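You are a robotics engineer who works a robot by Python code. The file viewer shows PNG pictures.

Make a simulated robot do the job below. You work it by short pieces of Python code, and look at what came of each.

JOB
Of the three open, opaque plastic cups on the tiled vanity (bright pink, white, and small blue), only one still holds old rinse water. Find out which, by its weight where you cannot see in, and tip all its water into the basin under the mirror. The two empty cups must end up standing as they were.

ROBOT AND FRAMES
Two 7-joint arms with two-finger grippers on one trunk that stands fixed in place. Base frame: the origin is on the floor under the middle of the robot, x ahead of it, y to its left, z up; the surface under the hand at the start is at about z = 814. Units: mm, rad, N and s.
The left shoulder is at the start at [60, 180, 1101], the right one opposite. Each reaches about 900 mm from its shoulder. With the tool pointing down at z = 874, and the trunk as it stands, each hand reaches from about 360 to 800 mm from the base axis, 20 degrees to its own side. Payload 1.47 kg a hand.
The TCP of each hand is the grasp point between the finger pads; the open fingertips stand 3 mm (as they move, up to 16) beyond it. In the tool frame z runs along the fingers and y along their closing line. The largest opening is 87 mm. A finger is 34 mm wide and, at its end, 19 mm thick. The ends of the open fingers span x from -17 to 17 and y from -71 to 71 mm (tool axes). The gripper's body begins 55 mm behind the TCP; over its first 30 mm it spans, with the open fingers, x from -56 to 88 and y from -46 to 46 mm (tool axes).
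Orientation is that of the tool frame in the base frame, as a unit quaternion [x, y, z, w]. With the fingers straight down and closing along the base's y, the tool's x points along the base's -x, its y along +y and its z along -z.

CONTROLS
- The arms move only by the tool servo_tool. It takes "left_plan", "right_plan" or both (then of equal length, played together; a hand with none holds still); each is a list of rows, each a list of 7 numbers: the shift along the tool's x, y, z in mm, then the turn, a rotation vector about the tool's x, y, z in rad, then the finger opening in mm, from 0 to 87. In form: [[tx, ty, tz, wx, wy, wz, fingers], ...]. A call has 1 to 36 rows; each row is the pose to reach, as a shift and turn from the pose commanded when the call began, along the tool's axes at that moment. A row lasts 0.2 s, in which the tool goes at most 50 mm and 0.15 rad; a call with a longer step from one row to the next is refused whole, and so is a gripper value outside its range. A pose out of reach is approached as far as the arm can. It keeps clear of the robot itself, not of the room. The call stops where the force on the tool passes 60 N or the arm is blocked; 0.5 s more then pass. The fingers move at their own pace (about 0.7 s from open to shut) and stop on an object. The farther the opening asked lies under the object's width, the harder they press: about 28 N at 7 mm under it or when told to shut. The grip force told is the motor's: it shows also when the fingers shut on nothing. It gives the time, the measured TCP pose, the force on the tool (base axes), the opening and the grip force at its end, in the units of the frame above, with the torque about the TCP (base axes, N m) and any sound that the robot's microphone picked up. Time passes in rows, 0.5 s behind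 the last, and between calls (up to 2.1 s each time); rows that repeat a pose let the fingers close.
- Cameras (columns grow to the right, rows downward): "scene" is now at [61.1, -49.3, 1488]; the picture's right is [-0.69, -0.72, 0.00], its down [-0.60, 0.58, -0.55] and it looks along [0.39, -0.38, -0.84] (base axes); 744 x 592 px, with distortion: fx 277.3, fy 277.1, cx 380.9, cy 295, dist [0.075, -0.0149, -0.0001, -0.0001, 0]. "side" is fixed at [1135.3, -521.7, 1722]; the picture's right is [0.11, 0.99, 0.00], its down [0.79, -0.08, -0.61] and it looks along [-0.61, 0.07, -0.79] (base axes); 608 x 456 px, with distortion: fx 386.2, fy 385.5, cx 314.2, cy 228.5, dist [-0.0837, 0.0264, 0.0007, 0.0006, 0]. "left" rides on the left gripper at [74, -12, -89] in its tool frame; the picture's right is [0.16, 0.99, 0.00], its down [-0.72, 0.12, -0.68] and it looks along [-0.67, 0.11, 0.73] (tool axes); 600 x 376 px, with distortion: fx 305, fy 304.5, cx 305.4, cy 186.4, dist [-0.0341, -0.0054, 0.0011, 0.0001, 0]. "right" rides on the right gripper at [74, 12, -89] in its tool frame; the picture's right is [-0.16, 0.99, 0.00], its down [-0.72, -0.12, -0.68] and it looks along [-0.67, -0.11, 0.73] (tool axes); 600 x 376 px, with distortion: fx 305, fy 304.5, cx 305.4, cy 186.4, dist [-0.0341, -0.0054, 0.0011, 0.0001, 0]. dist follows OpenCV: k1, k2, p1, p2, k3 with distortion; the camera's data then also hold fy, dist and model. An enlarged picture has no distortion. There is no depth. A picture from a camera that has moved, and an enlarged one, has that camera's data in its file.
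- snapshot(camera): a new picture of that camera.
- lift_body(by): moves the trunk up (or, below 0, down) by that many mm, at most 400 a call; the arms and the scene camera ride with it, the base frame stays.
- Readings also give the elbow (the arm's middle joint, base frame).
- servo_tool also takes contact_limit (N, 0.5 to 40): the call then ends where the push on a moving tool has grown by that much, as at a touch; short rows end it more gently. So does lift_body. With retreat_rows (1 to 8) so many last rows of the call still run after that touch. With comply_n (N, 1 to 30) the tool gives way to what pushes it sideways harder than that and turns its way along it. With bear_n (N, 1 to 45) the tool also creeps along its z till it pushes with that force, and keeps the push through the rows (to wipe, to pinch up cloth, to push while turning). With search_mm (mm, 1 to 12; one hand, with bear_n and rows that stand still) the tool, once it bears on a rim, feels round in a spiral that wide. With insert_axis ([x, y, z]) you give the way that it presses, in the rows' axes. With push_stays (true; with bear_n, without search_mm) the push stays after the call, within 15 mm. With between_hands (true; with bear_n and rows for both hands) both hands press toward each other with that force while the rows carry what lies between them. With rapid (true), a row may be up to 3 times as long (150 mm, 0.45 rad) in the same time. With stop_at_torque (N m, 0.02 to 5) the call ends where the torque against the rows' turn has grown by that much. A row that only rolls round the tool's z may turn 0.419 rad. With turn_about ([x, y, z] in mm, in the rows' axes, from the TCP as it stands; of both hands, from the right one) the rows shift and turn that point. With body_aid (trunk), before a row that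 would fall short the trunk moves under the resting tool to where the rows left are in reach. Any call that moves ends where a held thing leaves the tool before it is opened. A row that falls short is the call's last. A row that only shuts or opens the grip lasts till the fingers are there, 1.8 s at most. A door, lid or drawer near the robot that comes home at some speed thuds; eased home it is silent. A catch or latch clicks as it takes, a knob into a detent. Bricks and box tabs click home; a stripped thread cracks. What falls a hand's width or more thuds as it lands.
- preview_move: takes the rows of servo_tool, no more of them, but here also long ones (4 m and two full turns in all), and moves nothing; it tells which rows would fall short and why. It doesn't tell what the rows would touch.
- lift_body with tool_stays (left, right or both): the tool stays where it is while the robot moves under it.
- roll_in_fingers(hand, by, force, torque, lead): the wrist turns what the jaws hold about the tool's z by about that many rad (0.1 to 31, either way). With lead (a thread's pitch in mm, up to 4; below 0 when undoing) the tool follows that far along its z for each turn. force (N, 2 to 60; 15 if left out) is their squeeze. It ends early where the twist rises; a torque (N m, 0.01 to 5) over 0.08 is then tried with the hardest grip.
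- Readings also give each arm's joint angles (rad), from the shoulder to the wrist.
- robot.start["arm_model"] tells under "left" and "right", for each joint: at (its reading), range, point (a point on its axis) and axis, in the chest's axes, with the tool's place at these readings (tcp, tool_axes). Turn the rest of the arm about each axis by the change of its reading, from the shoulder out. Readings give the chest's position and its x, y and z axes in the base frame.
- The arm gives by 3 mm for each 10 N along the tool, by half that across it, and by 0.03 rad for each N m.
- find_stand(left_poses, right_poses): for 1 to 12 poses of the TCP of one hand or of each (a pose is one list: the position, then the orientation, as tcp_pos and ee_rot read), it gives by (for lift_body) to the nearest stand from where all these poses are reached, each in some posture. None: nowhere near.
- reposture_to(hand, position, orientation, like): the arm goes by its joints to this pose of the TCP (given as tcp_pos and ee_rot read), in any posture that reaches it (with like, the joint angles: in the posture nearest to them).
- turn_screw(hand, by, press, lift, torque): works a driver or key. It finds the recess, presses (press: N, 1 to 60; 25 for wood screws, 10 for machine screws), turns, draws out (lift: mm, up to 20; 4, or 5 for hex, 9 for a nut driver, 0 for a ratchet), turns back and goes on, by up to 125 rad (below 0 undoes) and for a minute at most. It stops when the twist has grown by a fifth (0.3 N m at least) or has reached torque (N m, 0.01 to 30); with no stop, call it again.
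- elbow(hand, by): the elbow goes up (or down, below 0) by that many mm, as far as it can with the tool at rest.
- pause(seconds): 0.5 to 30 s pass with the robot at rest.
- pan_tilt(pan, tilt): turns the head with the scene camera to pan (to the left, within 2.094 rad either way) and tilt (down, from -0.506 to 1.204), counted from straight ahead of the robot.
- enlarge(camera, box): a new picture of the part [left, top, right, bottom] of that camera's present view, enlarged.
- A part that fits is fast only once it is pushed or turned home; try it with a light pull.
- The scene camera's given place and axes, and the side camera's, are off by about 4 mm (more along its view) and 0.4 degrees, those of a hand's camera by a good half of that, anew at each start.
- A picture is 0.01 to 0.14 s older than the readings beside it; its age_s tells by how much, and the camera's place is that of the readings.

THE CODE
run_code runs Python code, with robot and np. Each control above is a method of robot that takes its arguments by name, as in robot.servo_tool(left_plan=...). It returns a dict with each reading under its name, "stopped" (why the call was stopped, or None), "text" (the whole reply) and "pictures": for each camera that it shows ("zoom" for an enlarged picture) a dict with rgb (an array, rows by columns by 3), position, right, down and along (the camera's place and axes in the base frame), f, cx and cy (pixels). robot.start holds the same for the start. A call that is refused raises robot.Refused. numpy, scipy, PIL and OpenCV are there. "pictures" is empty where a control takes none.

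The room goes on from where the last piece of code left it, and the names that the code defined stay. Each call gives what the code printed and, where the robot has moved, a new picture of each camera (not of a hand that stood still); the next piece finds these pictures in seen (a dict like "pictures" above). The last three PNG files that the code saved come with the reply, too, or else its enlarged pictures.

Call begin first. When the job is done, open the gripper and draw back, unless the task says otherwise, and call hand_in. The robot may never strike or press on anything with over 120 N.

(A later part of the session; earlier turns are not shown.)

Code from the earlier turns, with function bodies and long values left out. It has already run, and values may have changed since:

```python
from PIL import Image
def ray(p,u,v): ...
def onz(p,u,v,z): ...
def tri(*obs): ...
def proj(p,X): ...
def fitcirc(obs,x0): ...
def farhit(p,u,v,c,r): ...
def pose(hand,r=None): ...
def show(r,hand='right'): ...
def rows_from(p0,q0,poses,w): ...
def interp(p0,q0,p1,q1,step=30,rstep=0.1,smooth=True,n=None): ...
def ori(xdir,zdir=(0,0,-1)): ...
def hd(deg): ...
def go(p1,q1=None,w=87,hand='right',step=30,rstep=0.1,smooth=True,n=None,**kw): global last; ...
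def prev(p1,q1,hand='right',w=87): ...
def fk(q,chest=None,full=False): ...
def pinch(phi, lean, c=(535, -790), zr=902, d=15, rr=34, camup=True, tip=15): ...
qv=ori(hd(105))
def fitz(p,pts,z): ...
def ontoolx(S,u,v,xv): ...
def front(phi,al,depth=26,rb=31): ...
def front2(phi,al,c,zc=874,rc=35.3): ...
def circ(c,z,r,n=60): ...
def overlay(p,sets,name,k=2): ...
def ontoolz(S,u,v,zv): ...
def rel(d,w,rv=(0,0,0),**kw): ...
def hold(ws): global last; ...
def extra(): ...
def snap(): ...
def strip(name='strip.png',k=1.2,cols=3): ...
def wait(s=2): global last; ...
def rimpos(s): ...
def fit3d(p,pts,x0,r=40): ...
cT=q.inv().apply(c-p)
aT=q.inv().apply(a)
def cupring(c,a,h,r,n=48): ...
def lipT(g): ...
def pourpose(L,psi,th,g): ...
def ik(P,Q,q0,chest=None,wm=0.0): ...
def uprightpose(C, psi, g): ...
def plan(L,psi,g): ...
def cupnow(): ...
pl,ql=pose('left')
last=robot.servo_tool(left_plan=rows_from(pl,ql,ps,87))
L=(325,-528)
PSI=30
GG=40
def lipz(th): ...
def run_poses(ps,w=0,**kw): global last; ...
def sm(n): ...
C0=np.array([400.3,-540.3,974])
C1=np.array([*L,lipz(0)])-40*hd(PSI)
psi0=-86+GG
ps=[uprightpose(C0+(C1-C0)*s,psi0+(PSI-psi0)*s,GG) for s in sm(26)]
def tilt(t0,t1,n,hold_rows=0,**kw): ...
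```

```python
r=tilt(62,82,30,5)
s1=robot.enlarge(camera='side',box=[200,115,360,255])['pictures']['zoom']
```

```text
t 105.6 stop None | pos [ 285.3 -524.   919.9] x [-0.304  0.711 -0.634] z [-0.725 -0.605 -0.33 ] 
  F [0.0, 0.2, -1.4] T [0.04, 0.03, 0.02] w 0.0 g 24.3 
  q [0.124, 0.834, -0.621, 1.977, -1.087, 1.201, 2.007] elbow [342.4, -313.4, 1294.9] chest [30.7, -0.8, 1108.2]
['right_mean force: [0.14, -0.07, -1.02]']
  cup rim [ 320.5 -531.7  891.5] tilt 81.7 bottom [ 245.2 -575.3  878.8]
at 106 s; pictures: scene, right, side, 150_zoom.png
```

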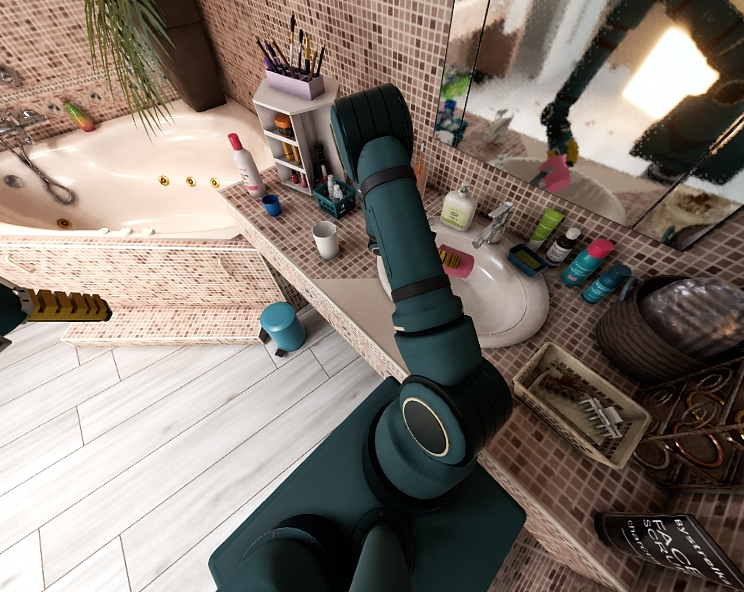

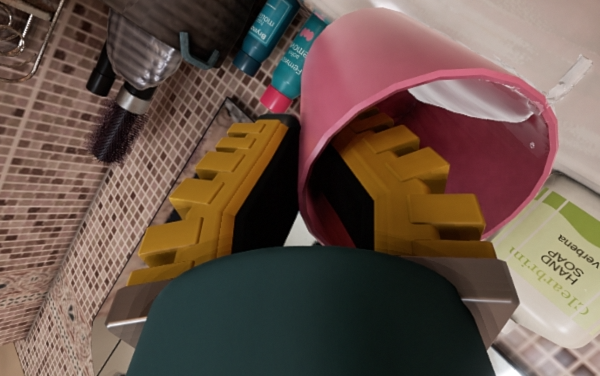

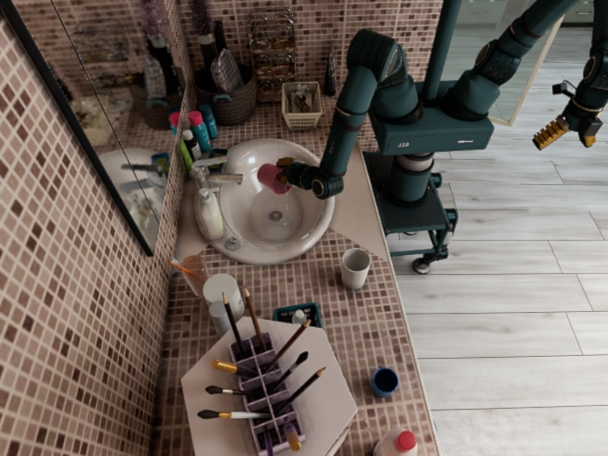

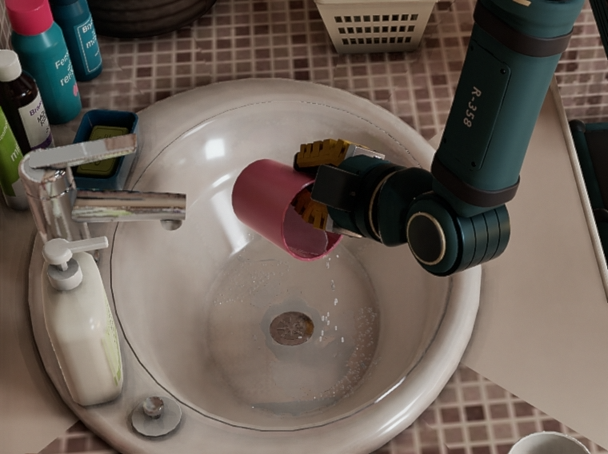

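```python
r=tilt(82,105,28,8)
s1=robot.enlarge(camera='side',box=[200,115,360,255])['pictures']['zoom']
```

```text
t 115.1 stop None | pos [ 309.9 -508.5  955.8] x [-0.525  0.579 -0.624] z [-0.775 -0.629  0.069] 
  F [-1.0, -0.2, -0.9] T [0.01, -0.02, 0.03] w 0.0 g 24.3 
  q [0.058, 1.004, -0.663, 1.862, -1.059, 1.553, 1.936] elbow [383.7, -275.7, 1252.5] chest [30.7, -0.7, 1108.0]
['right_mean force: [0.0, 0.06, -0.7]']
  cup rim [ 333.5 -523.3  919.3] tilt 105.1 bottom [ 259.7 -565.4  942.3]
at 115 s; pictures: scene, right, side, 153_zoom.png
```

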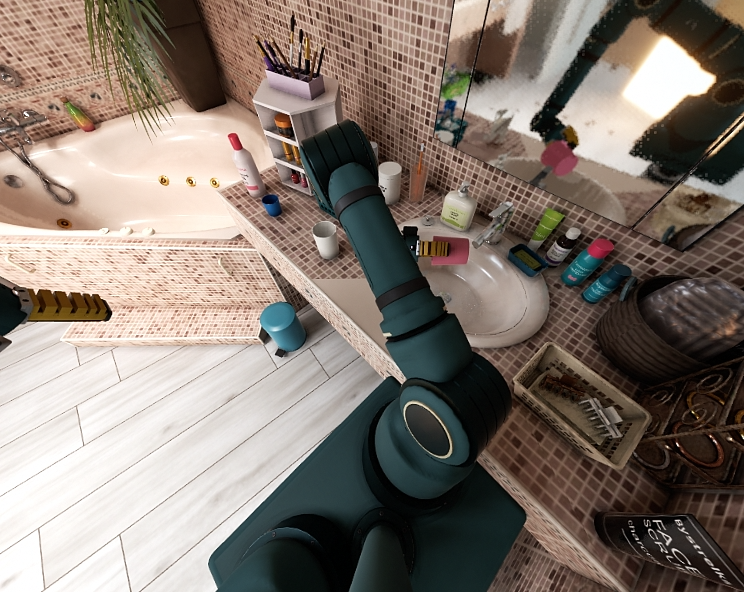

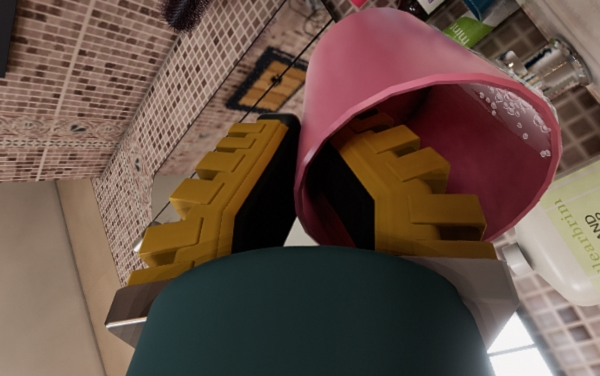

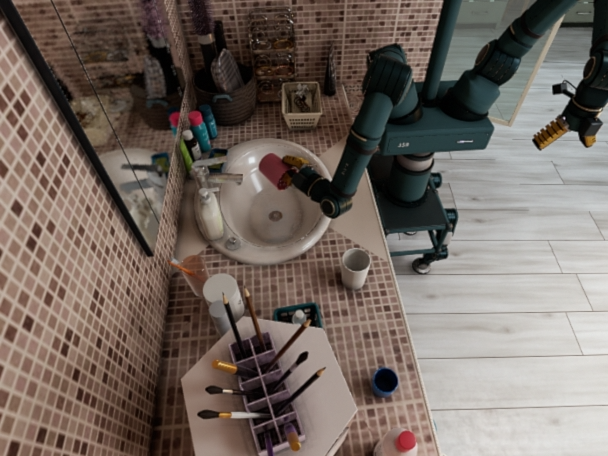

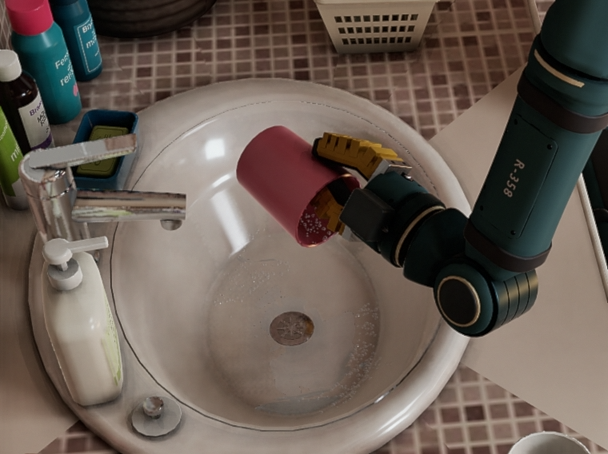

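```python
def lipz(th): return float(np.interp(th,[0,45,80,95,120,135],[955,875,850,862,912,950]))
p,q=pose('right')
ps=[pourpose((*L,lipz(t)),PSI,t,GG) for t in (110,115,120,125,128,132,135)]
print(robot.preview_move(right_plan=rows_from(p,q,ps,0))['text'])
for P,Q in ps: print((P+Q.apply([0,0,-192])).round(),(P+Q.apply([88,12,-89])).round())
r=tilt(105,126,20,6)
wait(4)
s1=robot.enlarge(camera='side',box=[200,115,360,255])['pictures']['zoom']
s2=robot.enlarge(camera='right',box=[280,20,590,260])['pictures']['zoom']
```

```text
every row is in reach
[ 463. -385.  938.] [ 337. -407.  891.]
[ 466. -383.  931.] [ 337. -407.  895.]
[ 467. -382.  924.] [ 336. -408.  899.]
[ 467. -382.  920.] [ 335. -408.  905.]
[ 467. -382.  917.] [ 334. -409.  909.]
[ 466. -383.  914.] [ 332. -410.  915.]
[ 464. -384.  911.] [ 331. -411.  919.]
t 120.4 stop None | pos [ 334.1 -494.7 1000. ] x [-0.711  0.474 -0.519] z [-0.694 -0.589  0.413] 
  F [0.3, -0.7, -0.6] T [0.04, -0.03, -0.01] w 0.0 g 23.9 
  q [-0.068, 1.192, -0.855, 1.808, -1.04, 1.717, 1.775] elbow [410.2, -222.3, 1212.2] chest [29.4, -1.1, 1108.4]
['right_mean force: [0.11, -0.01, -0.83]']
  cup rim [ 345.7 -516.1  961.1] tilt 125.9 bottom [ 284.1 -551.9 1012.7]
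t 124.4 stop None | pos [ 334.1 -494.7 1000. ] x [-0.711  0.474 -0.519] z [-0.694 -0.589  0.413] 
  F [0.3, -0.1, -0.9] T [0.02, -0.02, -0.01] w 0.0 g 24.7 
  q [-0.068, 1.192, -0.855, 1.808, -1.04, 1.717, 1.775] elbow [410.2, -222.3, 1212.2] chest [29.4, -1.1, 1108.4]
['right_mean force: [0.02, -0.03, -0.98]']
at 124 s; pictures: scene, right, side, 158_zoom.png, 159_zoom.png
```

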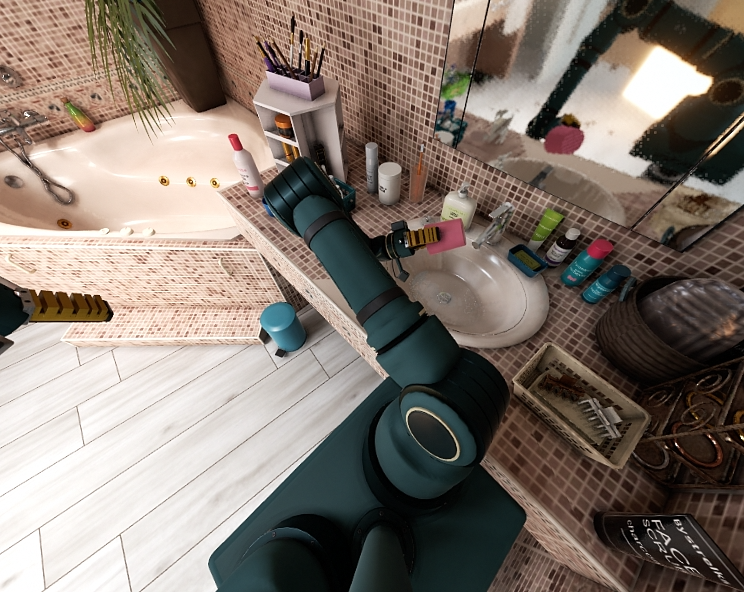

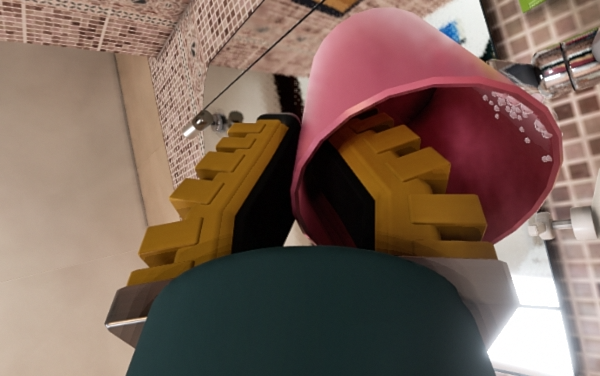

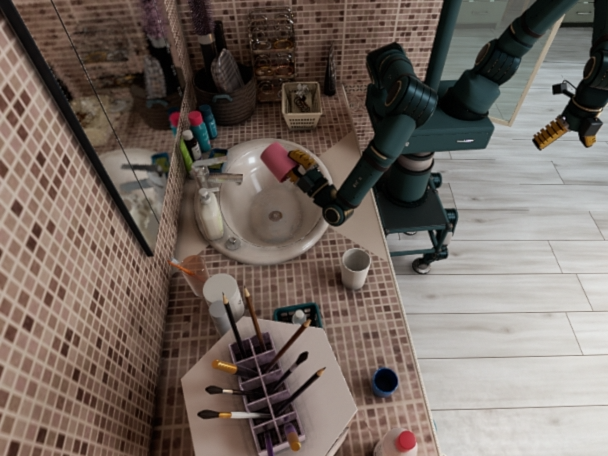

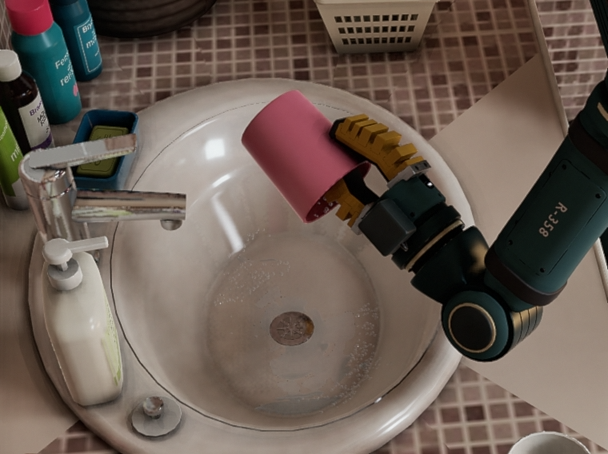

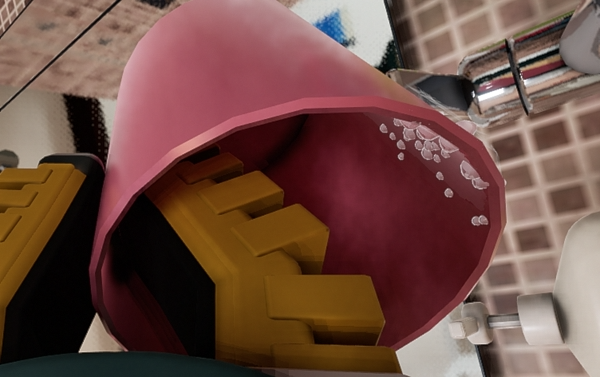

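```python
def lipz(th): return float(np.interp(th,[0,45,80,95,120,126,136],[955,875,850,862,912,927,960]))
r=tilt(126,136,10,3)
p,q=pose('right');up=q.inv().apply([0,0,1.])
last=robot.servo_tool(right_plan=[[*map(float,up*h),0,0,0,0] for h in (10,20,20,0,0,10,20,20,0,0,0)]);show(last)
wait(3)
s2=robot.enlarge(camera='right',box=[280,20,590,260])['pictures']['zoom']
```

```text
t 127.1 stop None | pos [ 343.8 -489.3 1024.8] x [-0.784  0.431 -0.447] z [-0.621 -0.543  0.565] 
  F [-0.4, -0.1, 0.2] T [0.04, -0.05, -0.01] w 0.0 g 24.8 
  q [-0.15, 1.323, -1.012, 1.806, -1.021, 1.723, 1.66] elbow [416.8, -183.8, 1184.0] chest [30.3, 1.6, 1111.9]
['right_mean force: [-0.24, -0.33, -1.0]']
  cup rim [ 349.5 -514.2  986.7] tilt 136.0 bottom [ 296.6 -544.7 1050.1]
t 129.5 stop None | pos [ 343.4 -489.4 1024.9] x [-0.784  0.431 -0.447] z [-0.621 -0.543  0.565] 
  F [0.6, 0.1, -0.3] T [0.06, -0.01, -0.01] w 0.0 g 24.4 
  q [-0.152, 1.326, -1.018, 1.806, -1.018, 1.717, 1.658] elbow [421.1, -183.5, 1184.7] chest [30.1, 1.8, 1111.9]
t 132.5 stop None | pos [ 343.7 -489.6 1024.9] x [-0.784  0.431 -0.447] z [-0.621 -0.543  0.565] 
  F [0.8, -0.4, -0.9] T [0.02, 0.02, -0.01] w 0.0 g 24.3 
  q [-0.152, 1.326, -1.018, 1.806, -1.019, 1.717, 1.658] elbow [421.1, -183.5, 1184.7] chest [30.3, 1.7, 1111.9]
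['right_mean force: [-0.02, -0.09, -0.82]']
at 132 s; pictures: scene, right, side, 164_zoom.png
```

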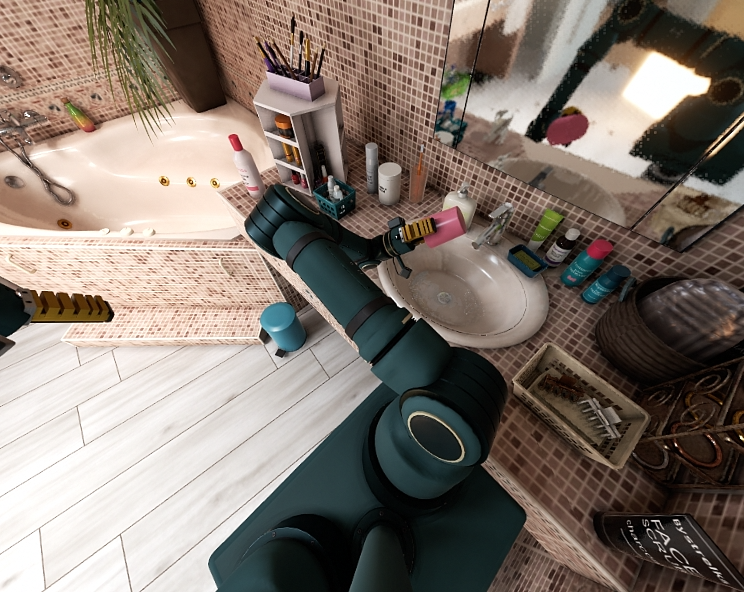

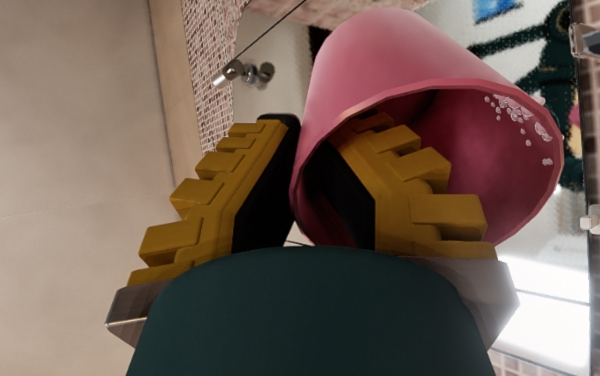

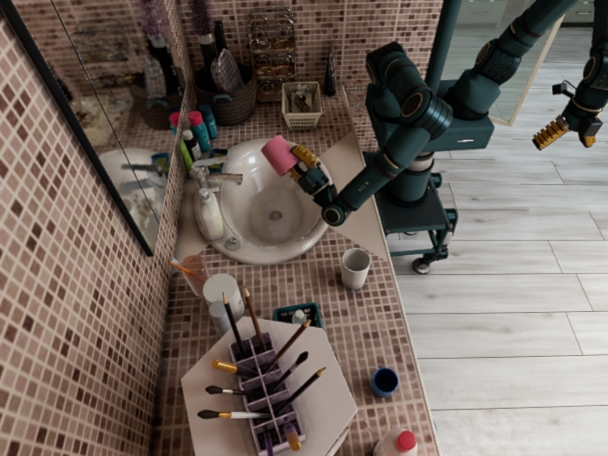

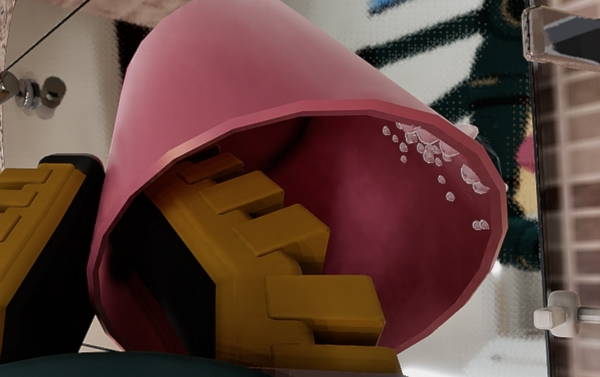

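```python
def lipz(th): return float(np.interp(th,[0,45,95,136],[965,915,915,960]))
r=tilt(136,70,18,0)
if not last['stopped']: r=tilt(70,0,20,2)
wait(3)
K3=robot.enlarge(camera='right',box=[240,0,580,260])['pictures']['zoom'];KP=pose('right')
Image.fromarray(np.clip((K3['rgb']/255.)**0.75*255,0,255).astype('uint8')).resize((1200,754),Image.BICUBIC).save('k3.png')
```

```text
t 136.5 stop None | pos [ 274.  -530.1  975.9] x [-0.195  0.776 -0.599] z [-0.654 -0.558 -0.511] 
  F [-0.5, -0.6, -1.3] T [-0.01, -0.02, -0.01] w 0.0 g 24.3 
  q [-0.129, 0.686, -0.942, 2.082, -0.956, 0.965, 1.801] elbow [308.8, -270.8, 1362.0] chest [29.2, -0.0, 1110.2]
[]
  cup rim [ 313.6 -535.3  953.3] tilt 70.1 bottom [ 241.8 -576.4  923.4]
t 141.0 stop None | pos [ 251.1 -540.9  943.4] x [ 0.173  0.985 -0.   ] z [ 0.249 -0.044 -0.967] 
  F [0.1, -0.2, -1.3] T [0.02, -0.01, -0.02] w 0.0 g 24.8 
  q [1.021, 0.157, -0.148, 2.215, 0.333, 0.326, 0.244] elbow [102.3, -380.8, 1416.1] chest [29.5, 0.1, 1110.2]
['right_mean force: [-0.06, -0.03, -0.92]']
  cup rim [ 290.8 -546.   965.8] tilt 0.2 bottom [ 291.1 -546.1  877.8]
t 144.0 stop None | pos [ 251.  -541.   943.4] x [ 0.174  0.985 -0.003] z [ 0.249 -0.047 -0.967] 
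  F [-0.1, -0.4, -0.1] T [0.02, 0.02, 0.01] w 0.0 g 24.4 
  q [1.021, 0.157, -0.148, 2.215, 0.333, 0.326, 0.244] elbow [102.3, -380.8, 1416.1] chest [29.4, -0.0, 1110.2]
['right_mean force: [0.19, 0.0, -0.84]']
at 144 s; pictures: scene, right, side, k3.png
```

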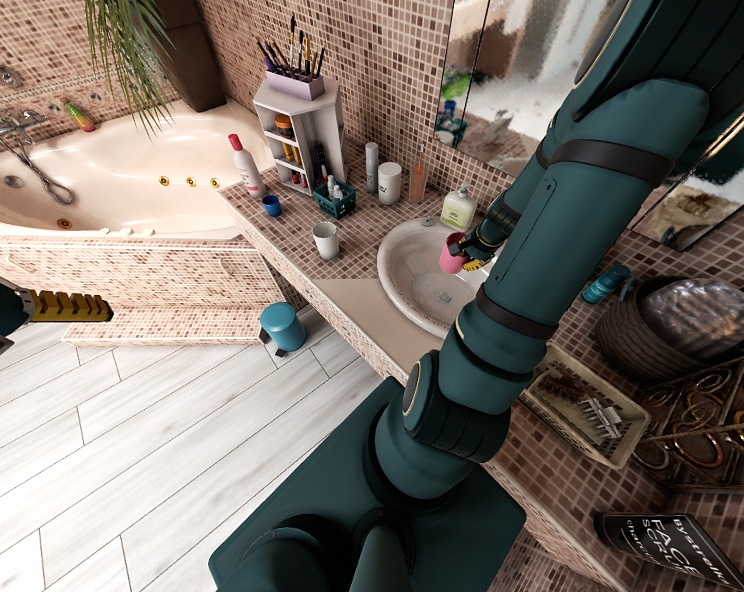

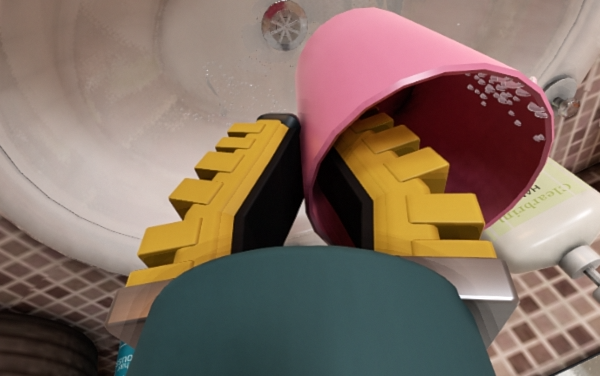

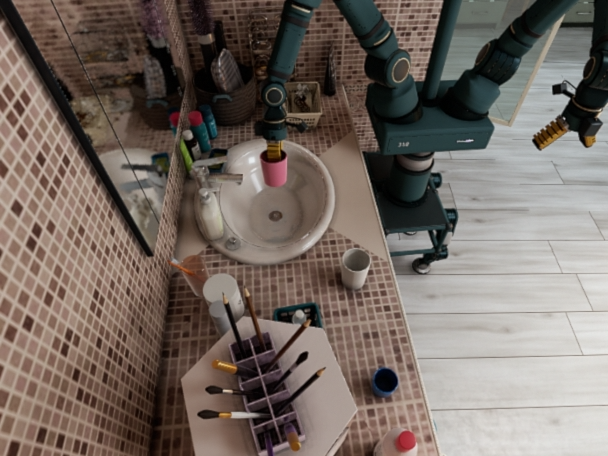

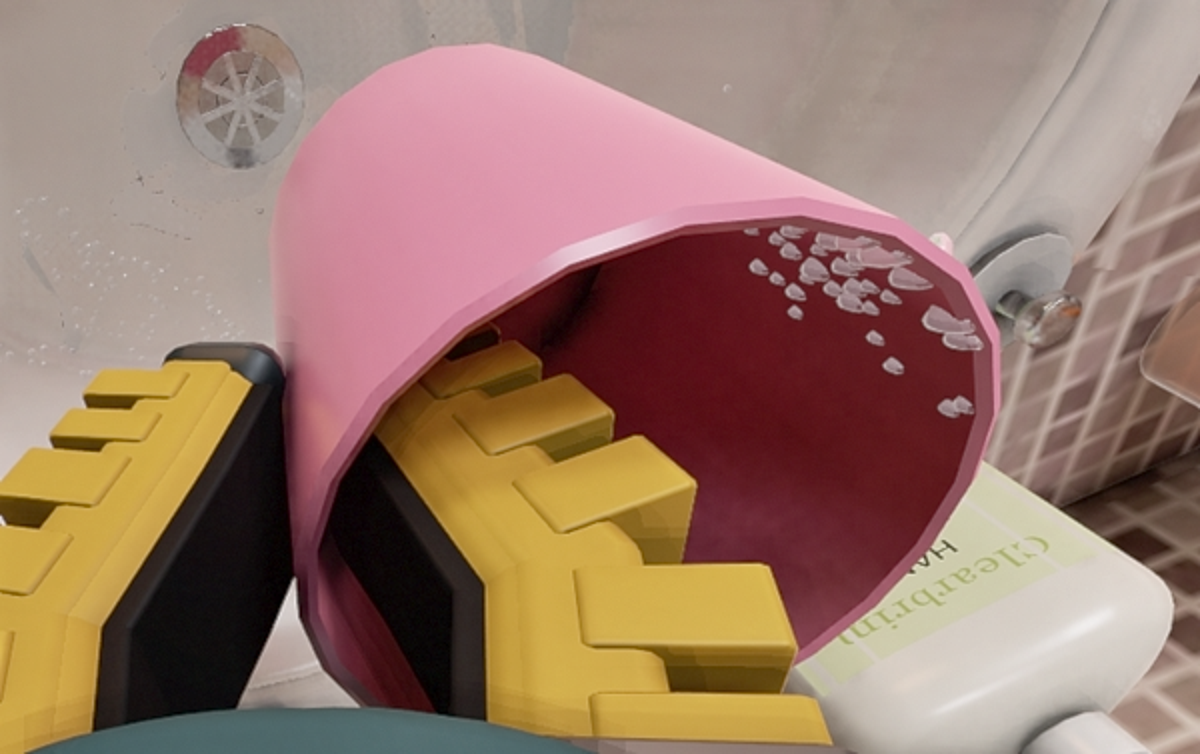

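```python
rimK3=np.array([(800,196),(895,216),(960,262),(998,335),(999,410),(980,468),(935,540),(875,610),(800,660),(682,205),(555,250),(448,318),(365,400),(315,490),(296,560),(302,620),(328,676),(355,702)])/2-0.25
p,q=KP
c,a,e=fit3d(K3,rimK3,[287,-546,970,-0.15,0.0]);print(c,a*100,e,np.degrees(np.arccos(a[2])))
cT0,aT0=cT.copy(),aT.copy()
cT=q.inv().apply(c-p);aT=q.inv().apply(a);print(cT,aT*100,np.degrees(np.arctan2(aT[1],-aT[2])))
overlay(K3,[(cupring(c,a,0,40),(0,255,0)),(cupring(c,a,88,34),(0,255,255))],'ov.png')
def placepose(phi,al,B):  # B: where the bottom's centre will be once the cup has settled; lowest edge on z=B[2]
    n=hd(phi);r_=np.radians(al);up=n*np.sin(r_)+np.array([0,0,np.cos(r_)]);Q=ori(hd(phi-90),-up)
    a=Q.apply(aT);dn=np.array([0,0,-1.]);dn-=a*(dn@a);dn/=np.linalg.norm(dn)
    edge=Q.apply(cT)-88*a+34*dn;h=dn*[1,1,0];h/=np.linalg.norm(h)
    return np.array(B)+34*h-edge,Q,np.degrees(np.arccos(a[2]))
for phi in (94,100,105):
  for al in (12,14,16,18):
    P,Q,t=placepose(phi,al,(537,-787,815));w=P-Q.apply([0,0,192.4])
    print(phi,al,P,'tilt',round(t,1),'reach',round(np.linalg.norm(w-[60,-180,1110])),'box',P+Q.apply([-56,-17,-55]))
```

```text
[ 283.6 -546.9  970.3] [-12.9   2.8  99.1] 0.6950118823757521 7.568017034533943
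[ -0.2  38.8 -17.7] [  0.3  12.4 -99.2] 7.128642730881081
94 12 [ 534.5 -745.2  880.2] tilt 4.9 reach 707 box [ 476.7 -721.1  930.5]
94 14 [ 534.3 -742.9  879.9] tilt 6.9 reach 700 box [ 476.4 -717.1  929.2]
94 16 [ 534.2 -740.6  879.5] tilt 8.9 reach 694 box [ 476.1 -713.1  927.7]
94 18 [ 534.  -738.4  879. ] tilt 10.9 reach 687 box [ 475.9 -709.2  926.1]
100 12 [ 530.1 -745.7  880.2] tilt 4.9 reach 702 box [ 470.1 -727.7  930.5]
100 14 [ 529.7 -743.4  879.9] tilt 6.9 reach 695 box [ 469.4 -723.8  929.2]
100 16 [ 529.4 -741.2  879.5] tilt 8.9 reach 688 box [ 468.7 -719.9  927.7]
100 18 [ 529. -739.  879.] tilt 10.9 reach 681 box [ 468.1 -716.   926.1]
105 12 [ 526.6 -746.4  880.2] tilt 4.9 reach 699 box [ 465.2 -733.8  930.5]
105 14 [ 526.  -744.2  879.9] tilt 6.9 reach 691 box [ 464.2 -729.9  929.2]
105 16 [ 525.4 -742.   879.5] tilt 8.9 reach 683 box [ 463.1 -726.1  927.7]
105 18 [ 524.8 -739.9  879. ] tilt 10.9 reach 676 box [ 462.1 -722.3  926.1]
at 144 s; pictures: ov.png
```

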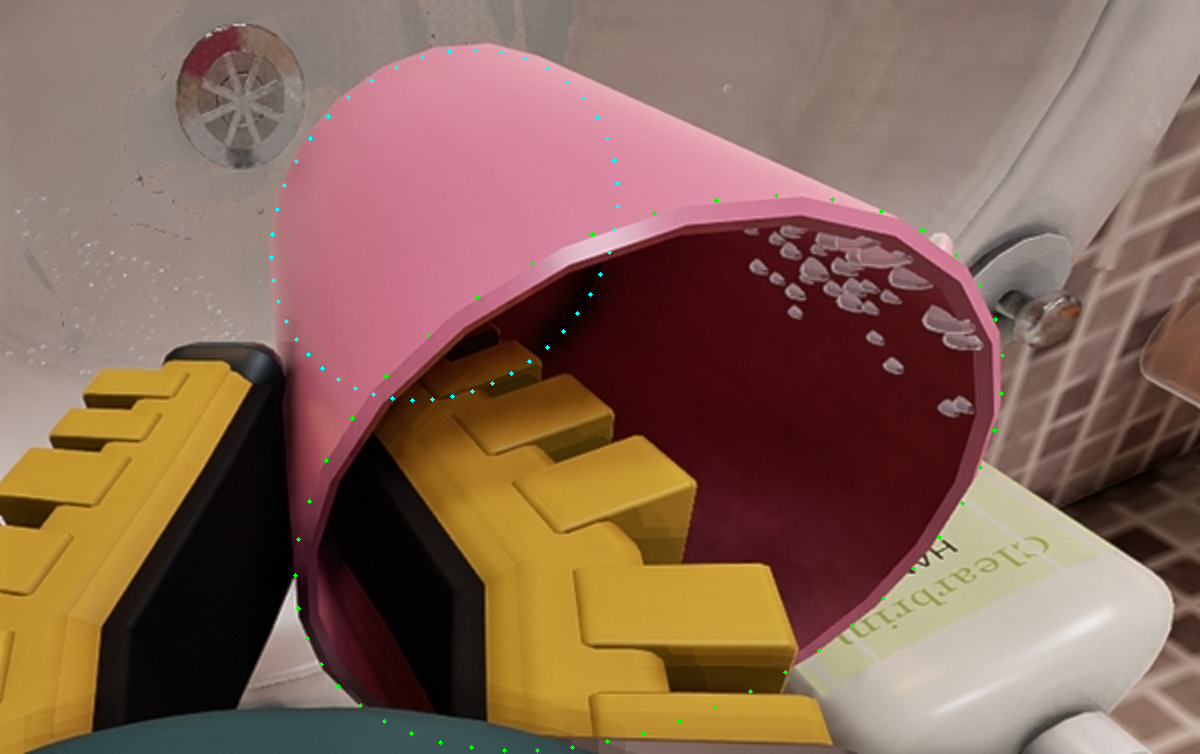

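```python
Pp,Qp,t=placepose(94,16.5,(538,-788,815));print(Pp,t)
Qu=placepose(94,10,(538,-788,815))[1]
r=go((395,-500,955),Qu,w=0,step=20,rstep=0.08);cupnow()
r=go((524,-570,962),Qp,w=0,step=20,rstep=0.08);cupnow()
prev((527,-735,960),Qp,w=0);prev(Pp,Qp,w=0)
r=go((527,-735,960),Qp,w=0,step=18);cupnow()
s1=robot.enlarge(camera='side',box=[150,190,280,300])['pictures']['zoom']
```

```text
[ 535.1 -741.1  879.4] 9.37245221186636
t 149.3 stop None | pos [ 394.7 -500.2  954.7] x [0.998 0.068 0.002] z [ 0.014 -0.173 -0.985] 
  F [-0.4, -0.5, -0.2] T [0.02, -0.02, 0.01] w 0.0 g 24.5 
  q [-0.129, 0.492, -0.983, 2.005, 0.061, 0.473, 2.304] elbow [254.4, -291.4, 1399.6] chest [29.8, -0.0, 1109.2]
  cup rim [ 396.9 -535.3  978.8] tilt 2.9 bottom [ 397.1 -539.7  890.9]
t 152.2 stop None | pos [ 525.  -570.7  959.5] x [ 0.998  0.066 -0.003] z [ 0.015 -0.281 -0.96 ] 
  F [0.8, 0.0, -1.4] T [0.05, 0.04, -0.03] w 0.0 g 24.8 
  q [0.037, 0.784, -0.899, 1.457, 0.152, 0.698, 2.344] elbow [334.2, -301.5, 1322.6] chest [29.8, -0.1, 1109.2]
  cup rim [ 527.  -602.9  987.4] tilt 9.2 bottom [ 527.4 -617.   900.5]
every row is in reach
every row is in reach
t 155.3 stop None | pos [ 525.2 -733.3  961.3] x [ 0.997  0.075 -0.001] z [ 0.02  -0.281 -0.96 ] 
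  F [0.3, 0.0, 0.0] T [0.08, 0.02, -0.03] w 0.0 g 25.0 
  q [0.534, 1.0, -0.759, 0.719, 0.26, 1.037, 2.157] elbow [324.5, -415.9, 1204.9] chest [29.8, -0.1, 1109.2]
  cup rim [ 527.4 -765.5  989.2] tilt 9.2 bottom [ 528.2 -779.6  902.3]
at 155 s; pictures: scene, right, side, 176_zoom.png
```

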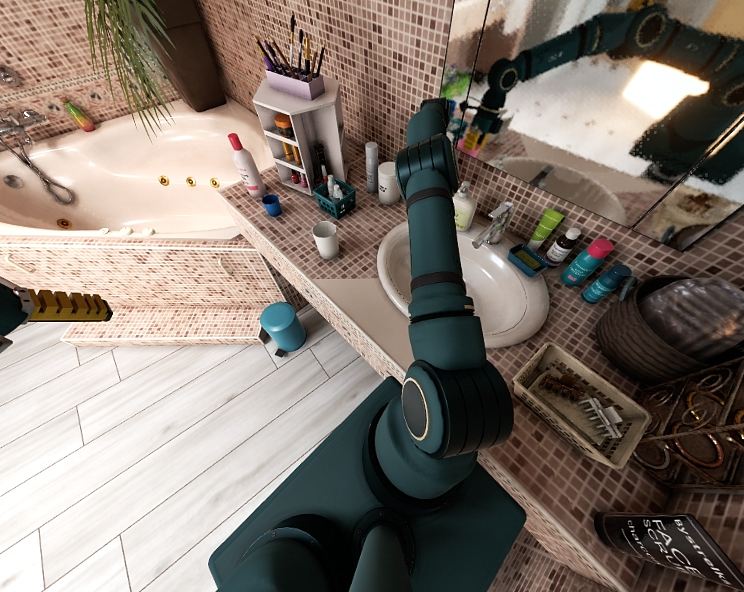

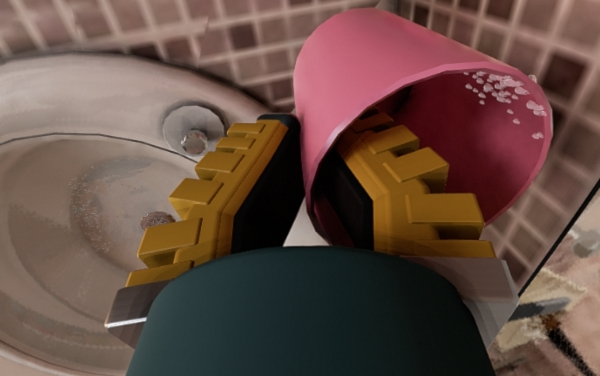

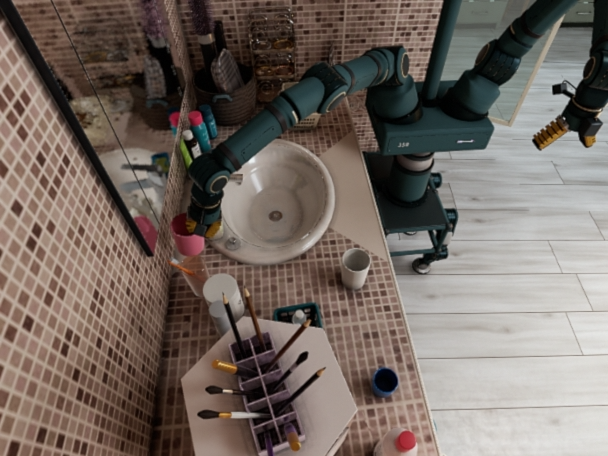

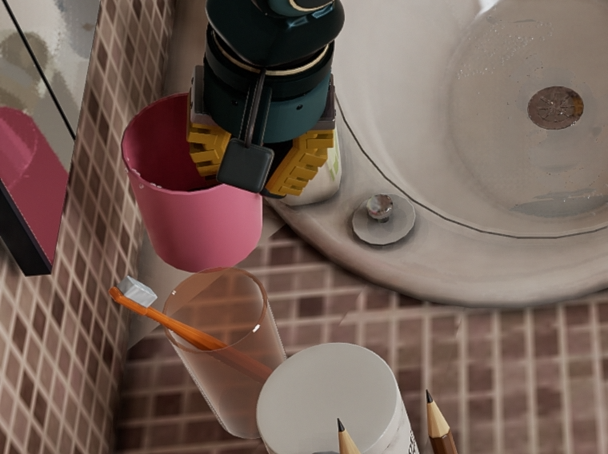

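```python
r=go((531,-743,918),Qp,w=0,step=8,contact_limit=3);cupnow()
if not last['stopped']:
    p,q=pose('right');r=go((533,-743,887),q,w=0,step=6,contact_limit=3);cupnow()
s1=robot.enlarge(camera='side',box=[150,190,280,300])['pictures']['zoom']
```

```text
t 157.9 stop None | pos [ 533.3 -745.   917.7] x [ 0.998  0.068 -0.002] z [ 0.018 -0.283 -0.959] 
  F [-0.4, 0.0, -0.9] T [0.03, -0.02, 0.01] w 0.0 g 24.8 
  q [0.614, 1.121, -0.738, 0.559, 0.281, 1.058, 2.187] elbow [325.5, -425.8, 1159.5] chest [29.7, -0.1, 1109.2]
  cup rim [ 535.4 -777.2  945.6] tilt 9.3 bottom [ 536.  -791.4  858.8]
t 160.1 stop None | pos [ 530.2 -743.   885.7] x [ 0.998  0.066 -0.002] z [ 0.017 -0.283 -0.959] 
  F [0.3, 0.0, -1.5] T [0.02, -0.02, 0.06] w 0.0 g 24.5 
  q [0.618, 1.154, -0.731, 0.59, 0.284, 0.998, 2.19] elbow [326.8, -429.3, 1146.6] chest [29.7, -0.0, 1109.2]
  cup rim [ 532.2 -775.2  913.6] tilt 9.3 bottom [ 532.8 -789.4  826.8]
at 160 s; pictures: scene, right, side, 180_zoom.png
```

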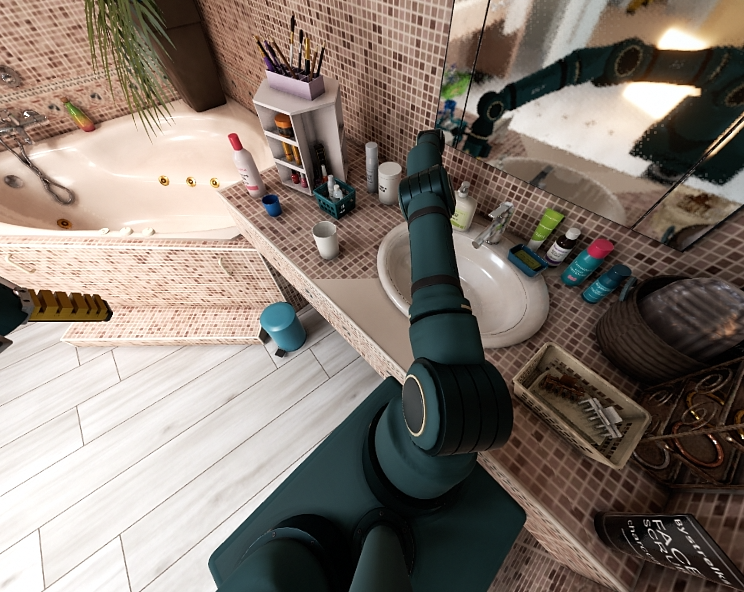

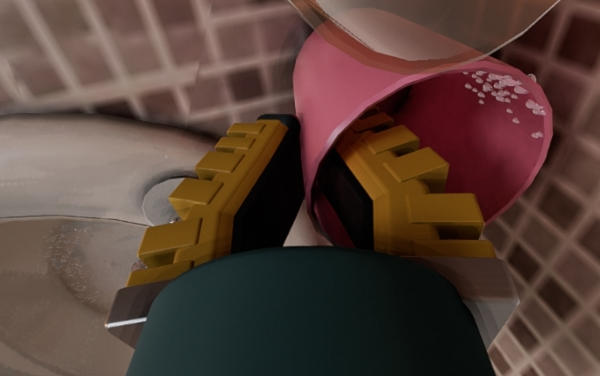

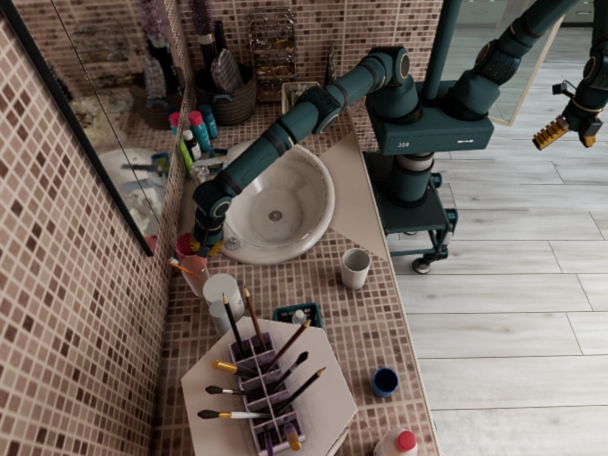

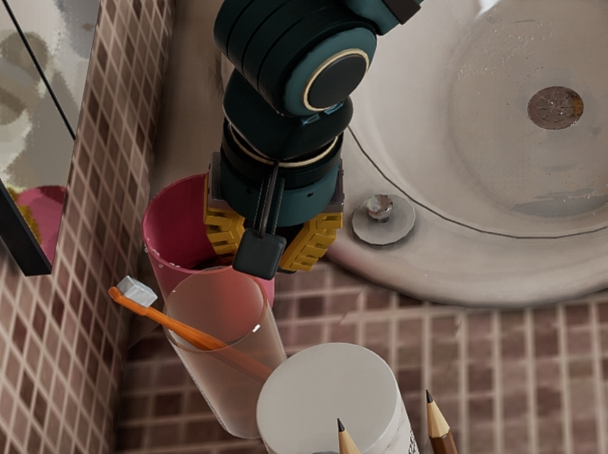

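```python
r=rel((3,0,-9),0,n=9,smooth=False,contact_limit=2.0);cupnow()
wait(1.5)
```

```text
t 162.7 stop stopped in row 9 (right hand): the force on the tool changed by as much as was asked; the commanded pose now lies on the row's line, as far along as the tool got | pos [ 534.3 -743.   879.4] x [ 0.998  0.066 -0.002] z [ 0.017 -0.283 -0.959] 
  F [0.2, 0.0, 0.0] T [0.01, -0.01, -0.01] w 0.0 g 24.5 
  q [0.632, 1.178, -0.73, 0.545, 0.286, 1.012, 2.201] elbow [324.8, -428.8, 1137.8] chest [29.7, -0.0, 1109.2]
  cup rim [ 536.3 -775.2  907.3] tilt 9.3 bottom [ 536.9 -789.4  820.5]
t 164.2 stop None | pos [ 534.3 -743.   879.4] x [ 0.998  0.066 -0.002] z [ 0.017 -0.283 -0.959] 
  F [0.1, 0.5, -0.6] T [0.03, -0.01, 0.01] w 0.0 g 25.0 
  q [0.632, 1.178, -0.73, 0.545, 0.286, 1.012, 2.201] elbow [324.8, -428.8, 1137.8] chest [29.7, -0.0, 1109.2]
['right_mean force: [0.0, 0.23, 0.05]']
at 164 s; pictures: scene, right, side
```

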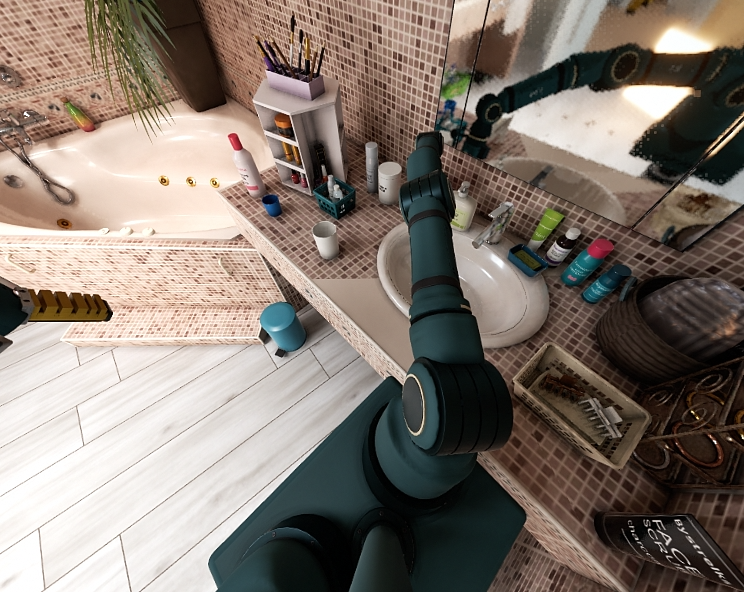

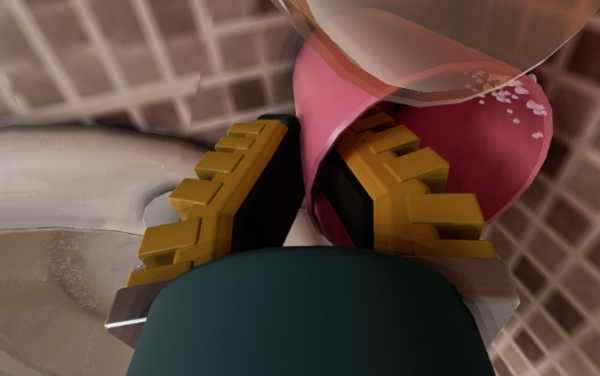

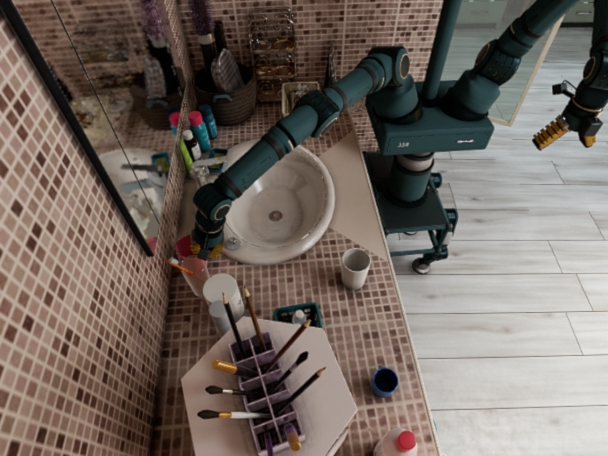

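```python
hold((4,8,12,16,20,24,28,32,36,40,44,44,44))
s1=robot.enlarge(camera='side',box=[150,190,280,300])['pictures']['zoom']
```

```text
t 167.3 stop None | pos [ 534.4 -742.8  879.7] x [ 0.998  0.066 -0.006] z [ 0.013 -0.285 -0.959] 
  F [0.1, -1.7, -0.2] T [0.03, -0.02, -0.01] w 45.4 g 4.0 
  q [0.63, 1.18, -0.733, 0.545, 0.283, 1.012, 2.204] elbow [326.4, -428.8, 1138.9] chest [29.7, -0.0, 1109.2]
['right_mean force: [-0.2, -0.02, 0.11]']
at 167 s; pictures: scene, right, side, 186_zoom.png
```

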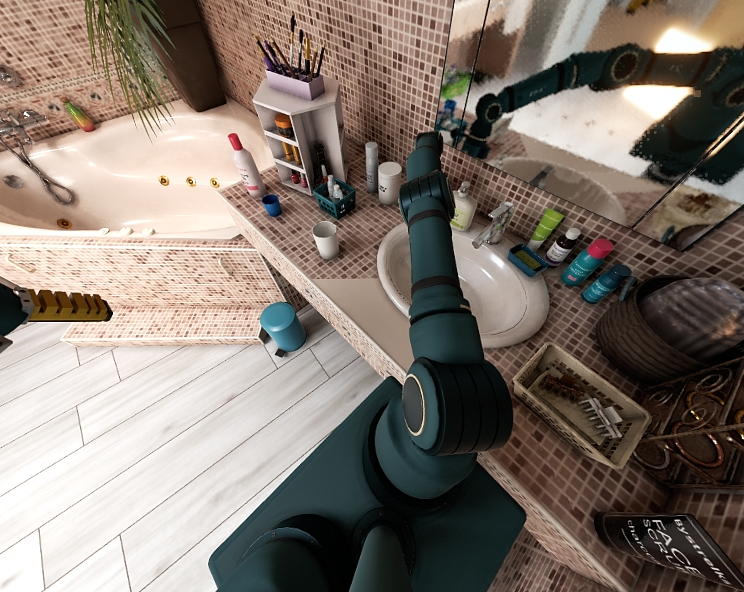

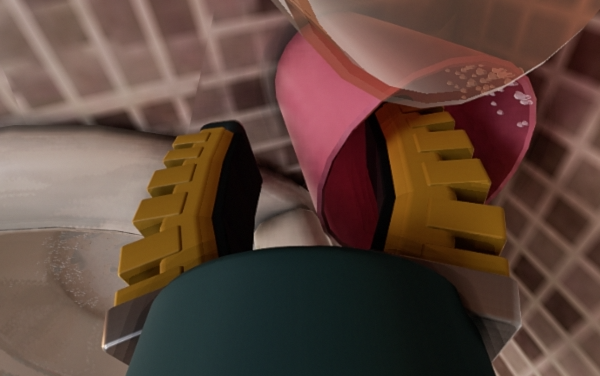

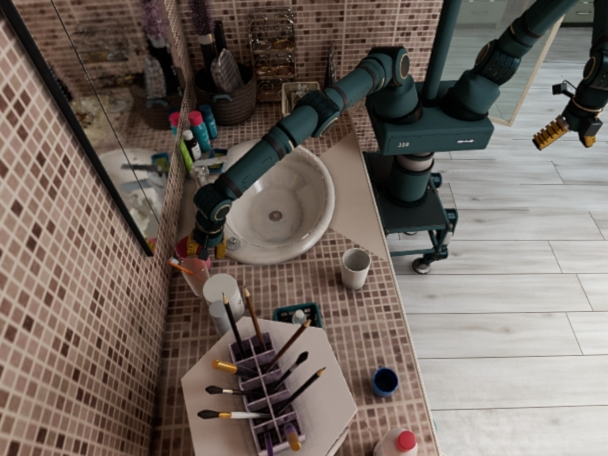

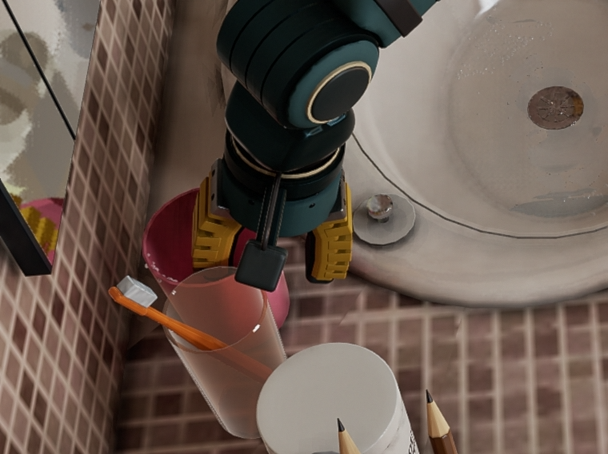

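```python
r=rel((0,2,60),44,step=8,contact_limit=3)
if not last['stopped']:
    r=go((520,-700,1050),w=44,step=25)
    r=go((495,-685,1045),qv,w=87,step=25)
V1=robot.enlarge(camera='right',box=[213,70,453,220])['pictures']['zoom']
s1=robot.enlarge(camera='side',box=[155,225,235,300])['pictures']['zoom']
```

```text
t 170.7 stop None | pos [ 535.  -740.9  940. ] x [ 0.998  0.066 -0.006] z [ 0.013 -0.285 -0.959] 
  F [0.3, 0.2, -0.2] T [0.01, 0.0, 0.03] w 45.4 g 4.3 
  q [0.588, 1.082, -0.745, 0.581, 0.265, 1.079, 2.192] elbow [325.2, -424.1, 1173.0] chest [29.7, -0.0, 1109.2]
t 172.8 stop None | pos [ 518.5 -699.9 1049.7] x [0.998 0.067 0.002] z [ 0.021 -0.286 -0.958] 
  F [-0.5, 0.1, -0.1] T [0.0, -0.01, 0.01] w 45.4 g 4.7 
  q [0.37, 0.808, -0.815, 0.904, 0.185, 1.073, 2.178] elbow [312.8, -376.2, 1284.7] chest [29.7, -0.0, 1109.2]
t 178.4 stop None | pos [ 494.6 -685.4 1043.6] x [-0.258  0.966 -0.   ] z [ 0.003  0.    -1.   ] 
  F [-0.4, -0.3, -0.2] T [-0.02, 0.01, 0.04] w 86.8 g 0.0 
  q [0.637, 0.782, -0.375, 0.75, 0.042, 1.37, 0.433] elbow [277.2, -423.7, 1264.0] chest [29.6, -0.0, 1109.2]
at 178 s; pictures: scene, right, side, 191_zoom.png, 192_zoom.png
```

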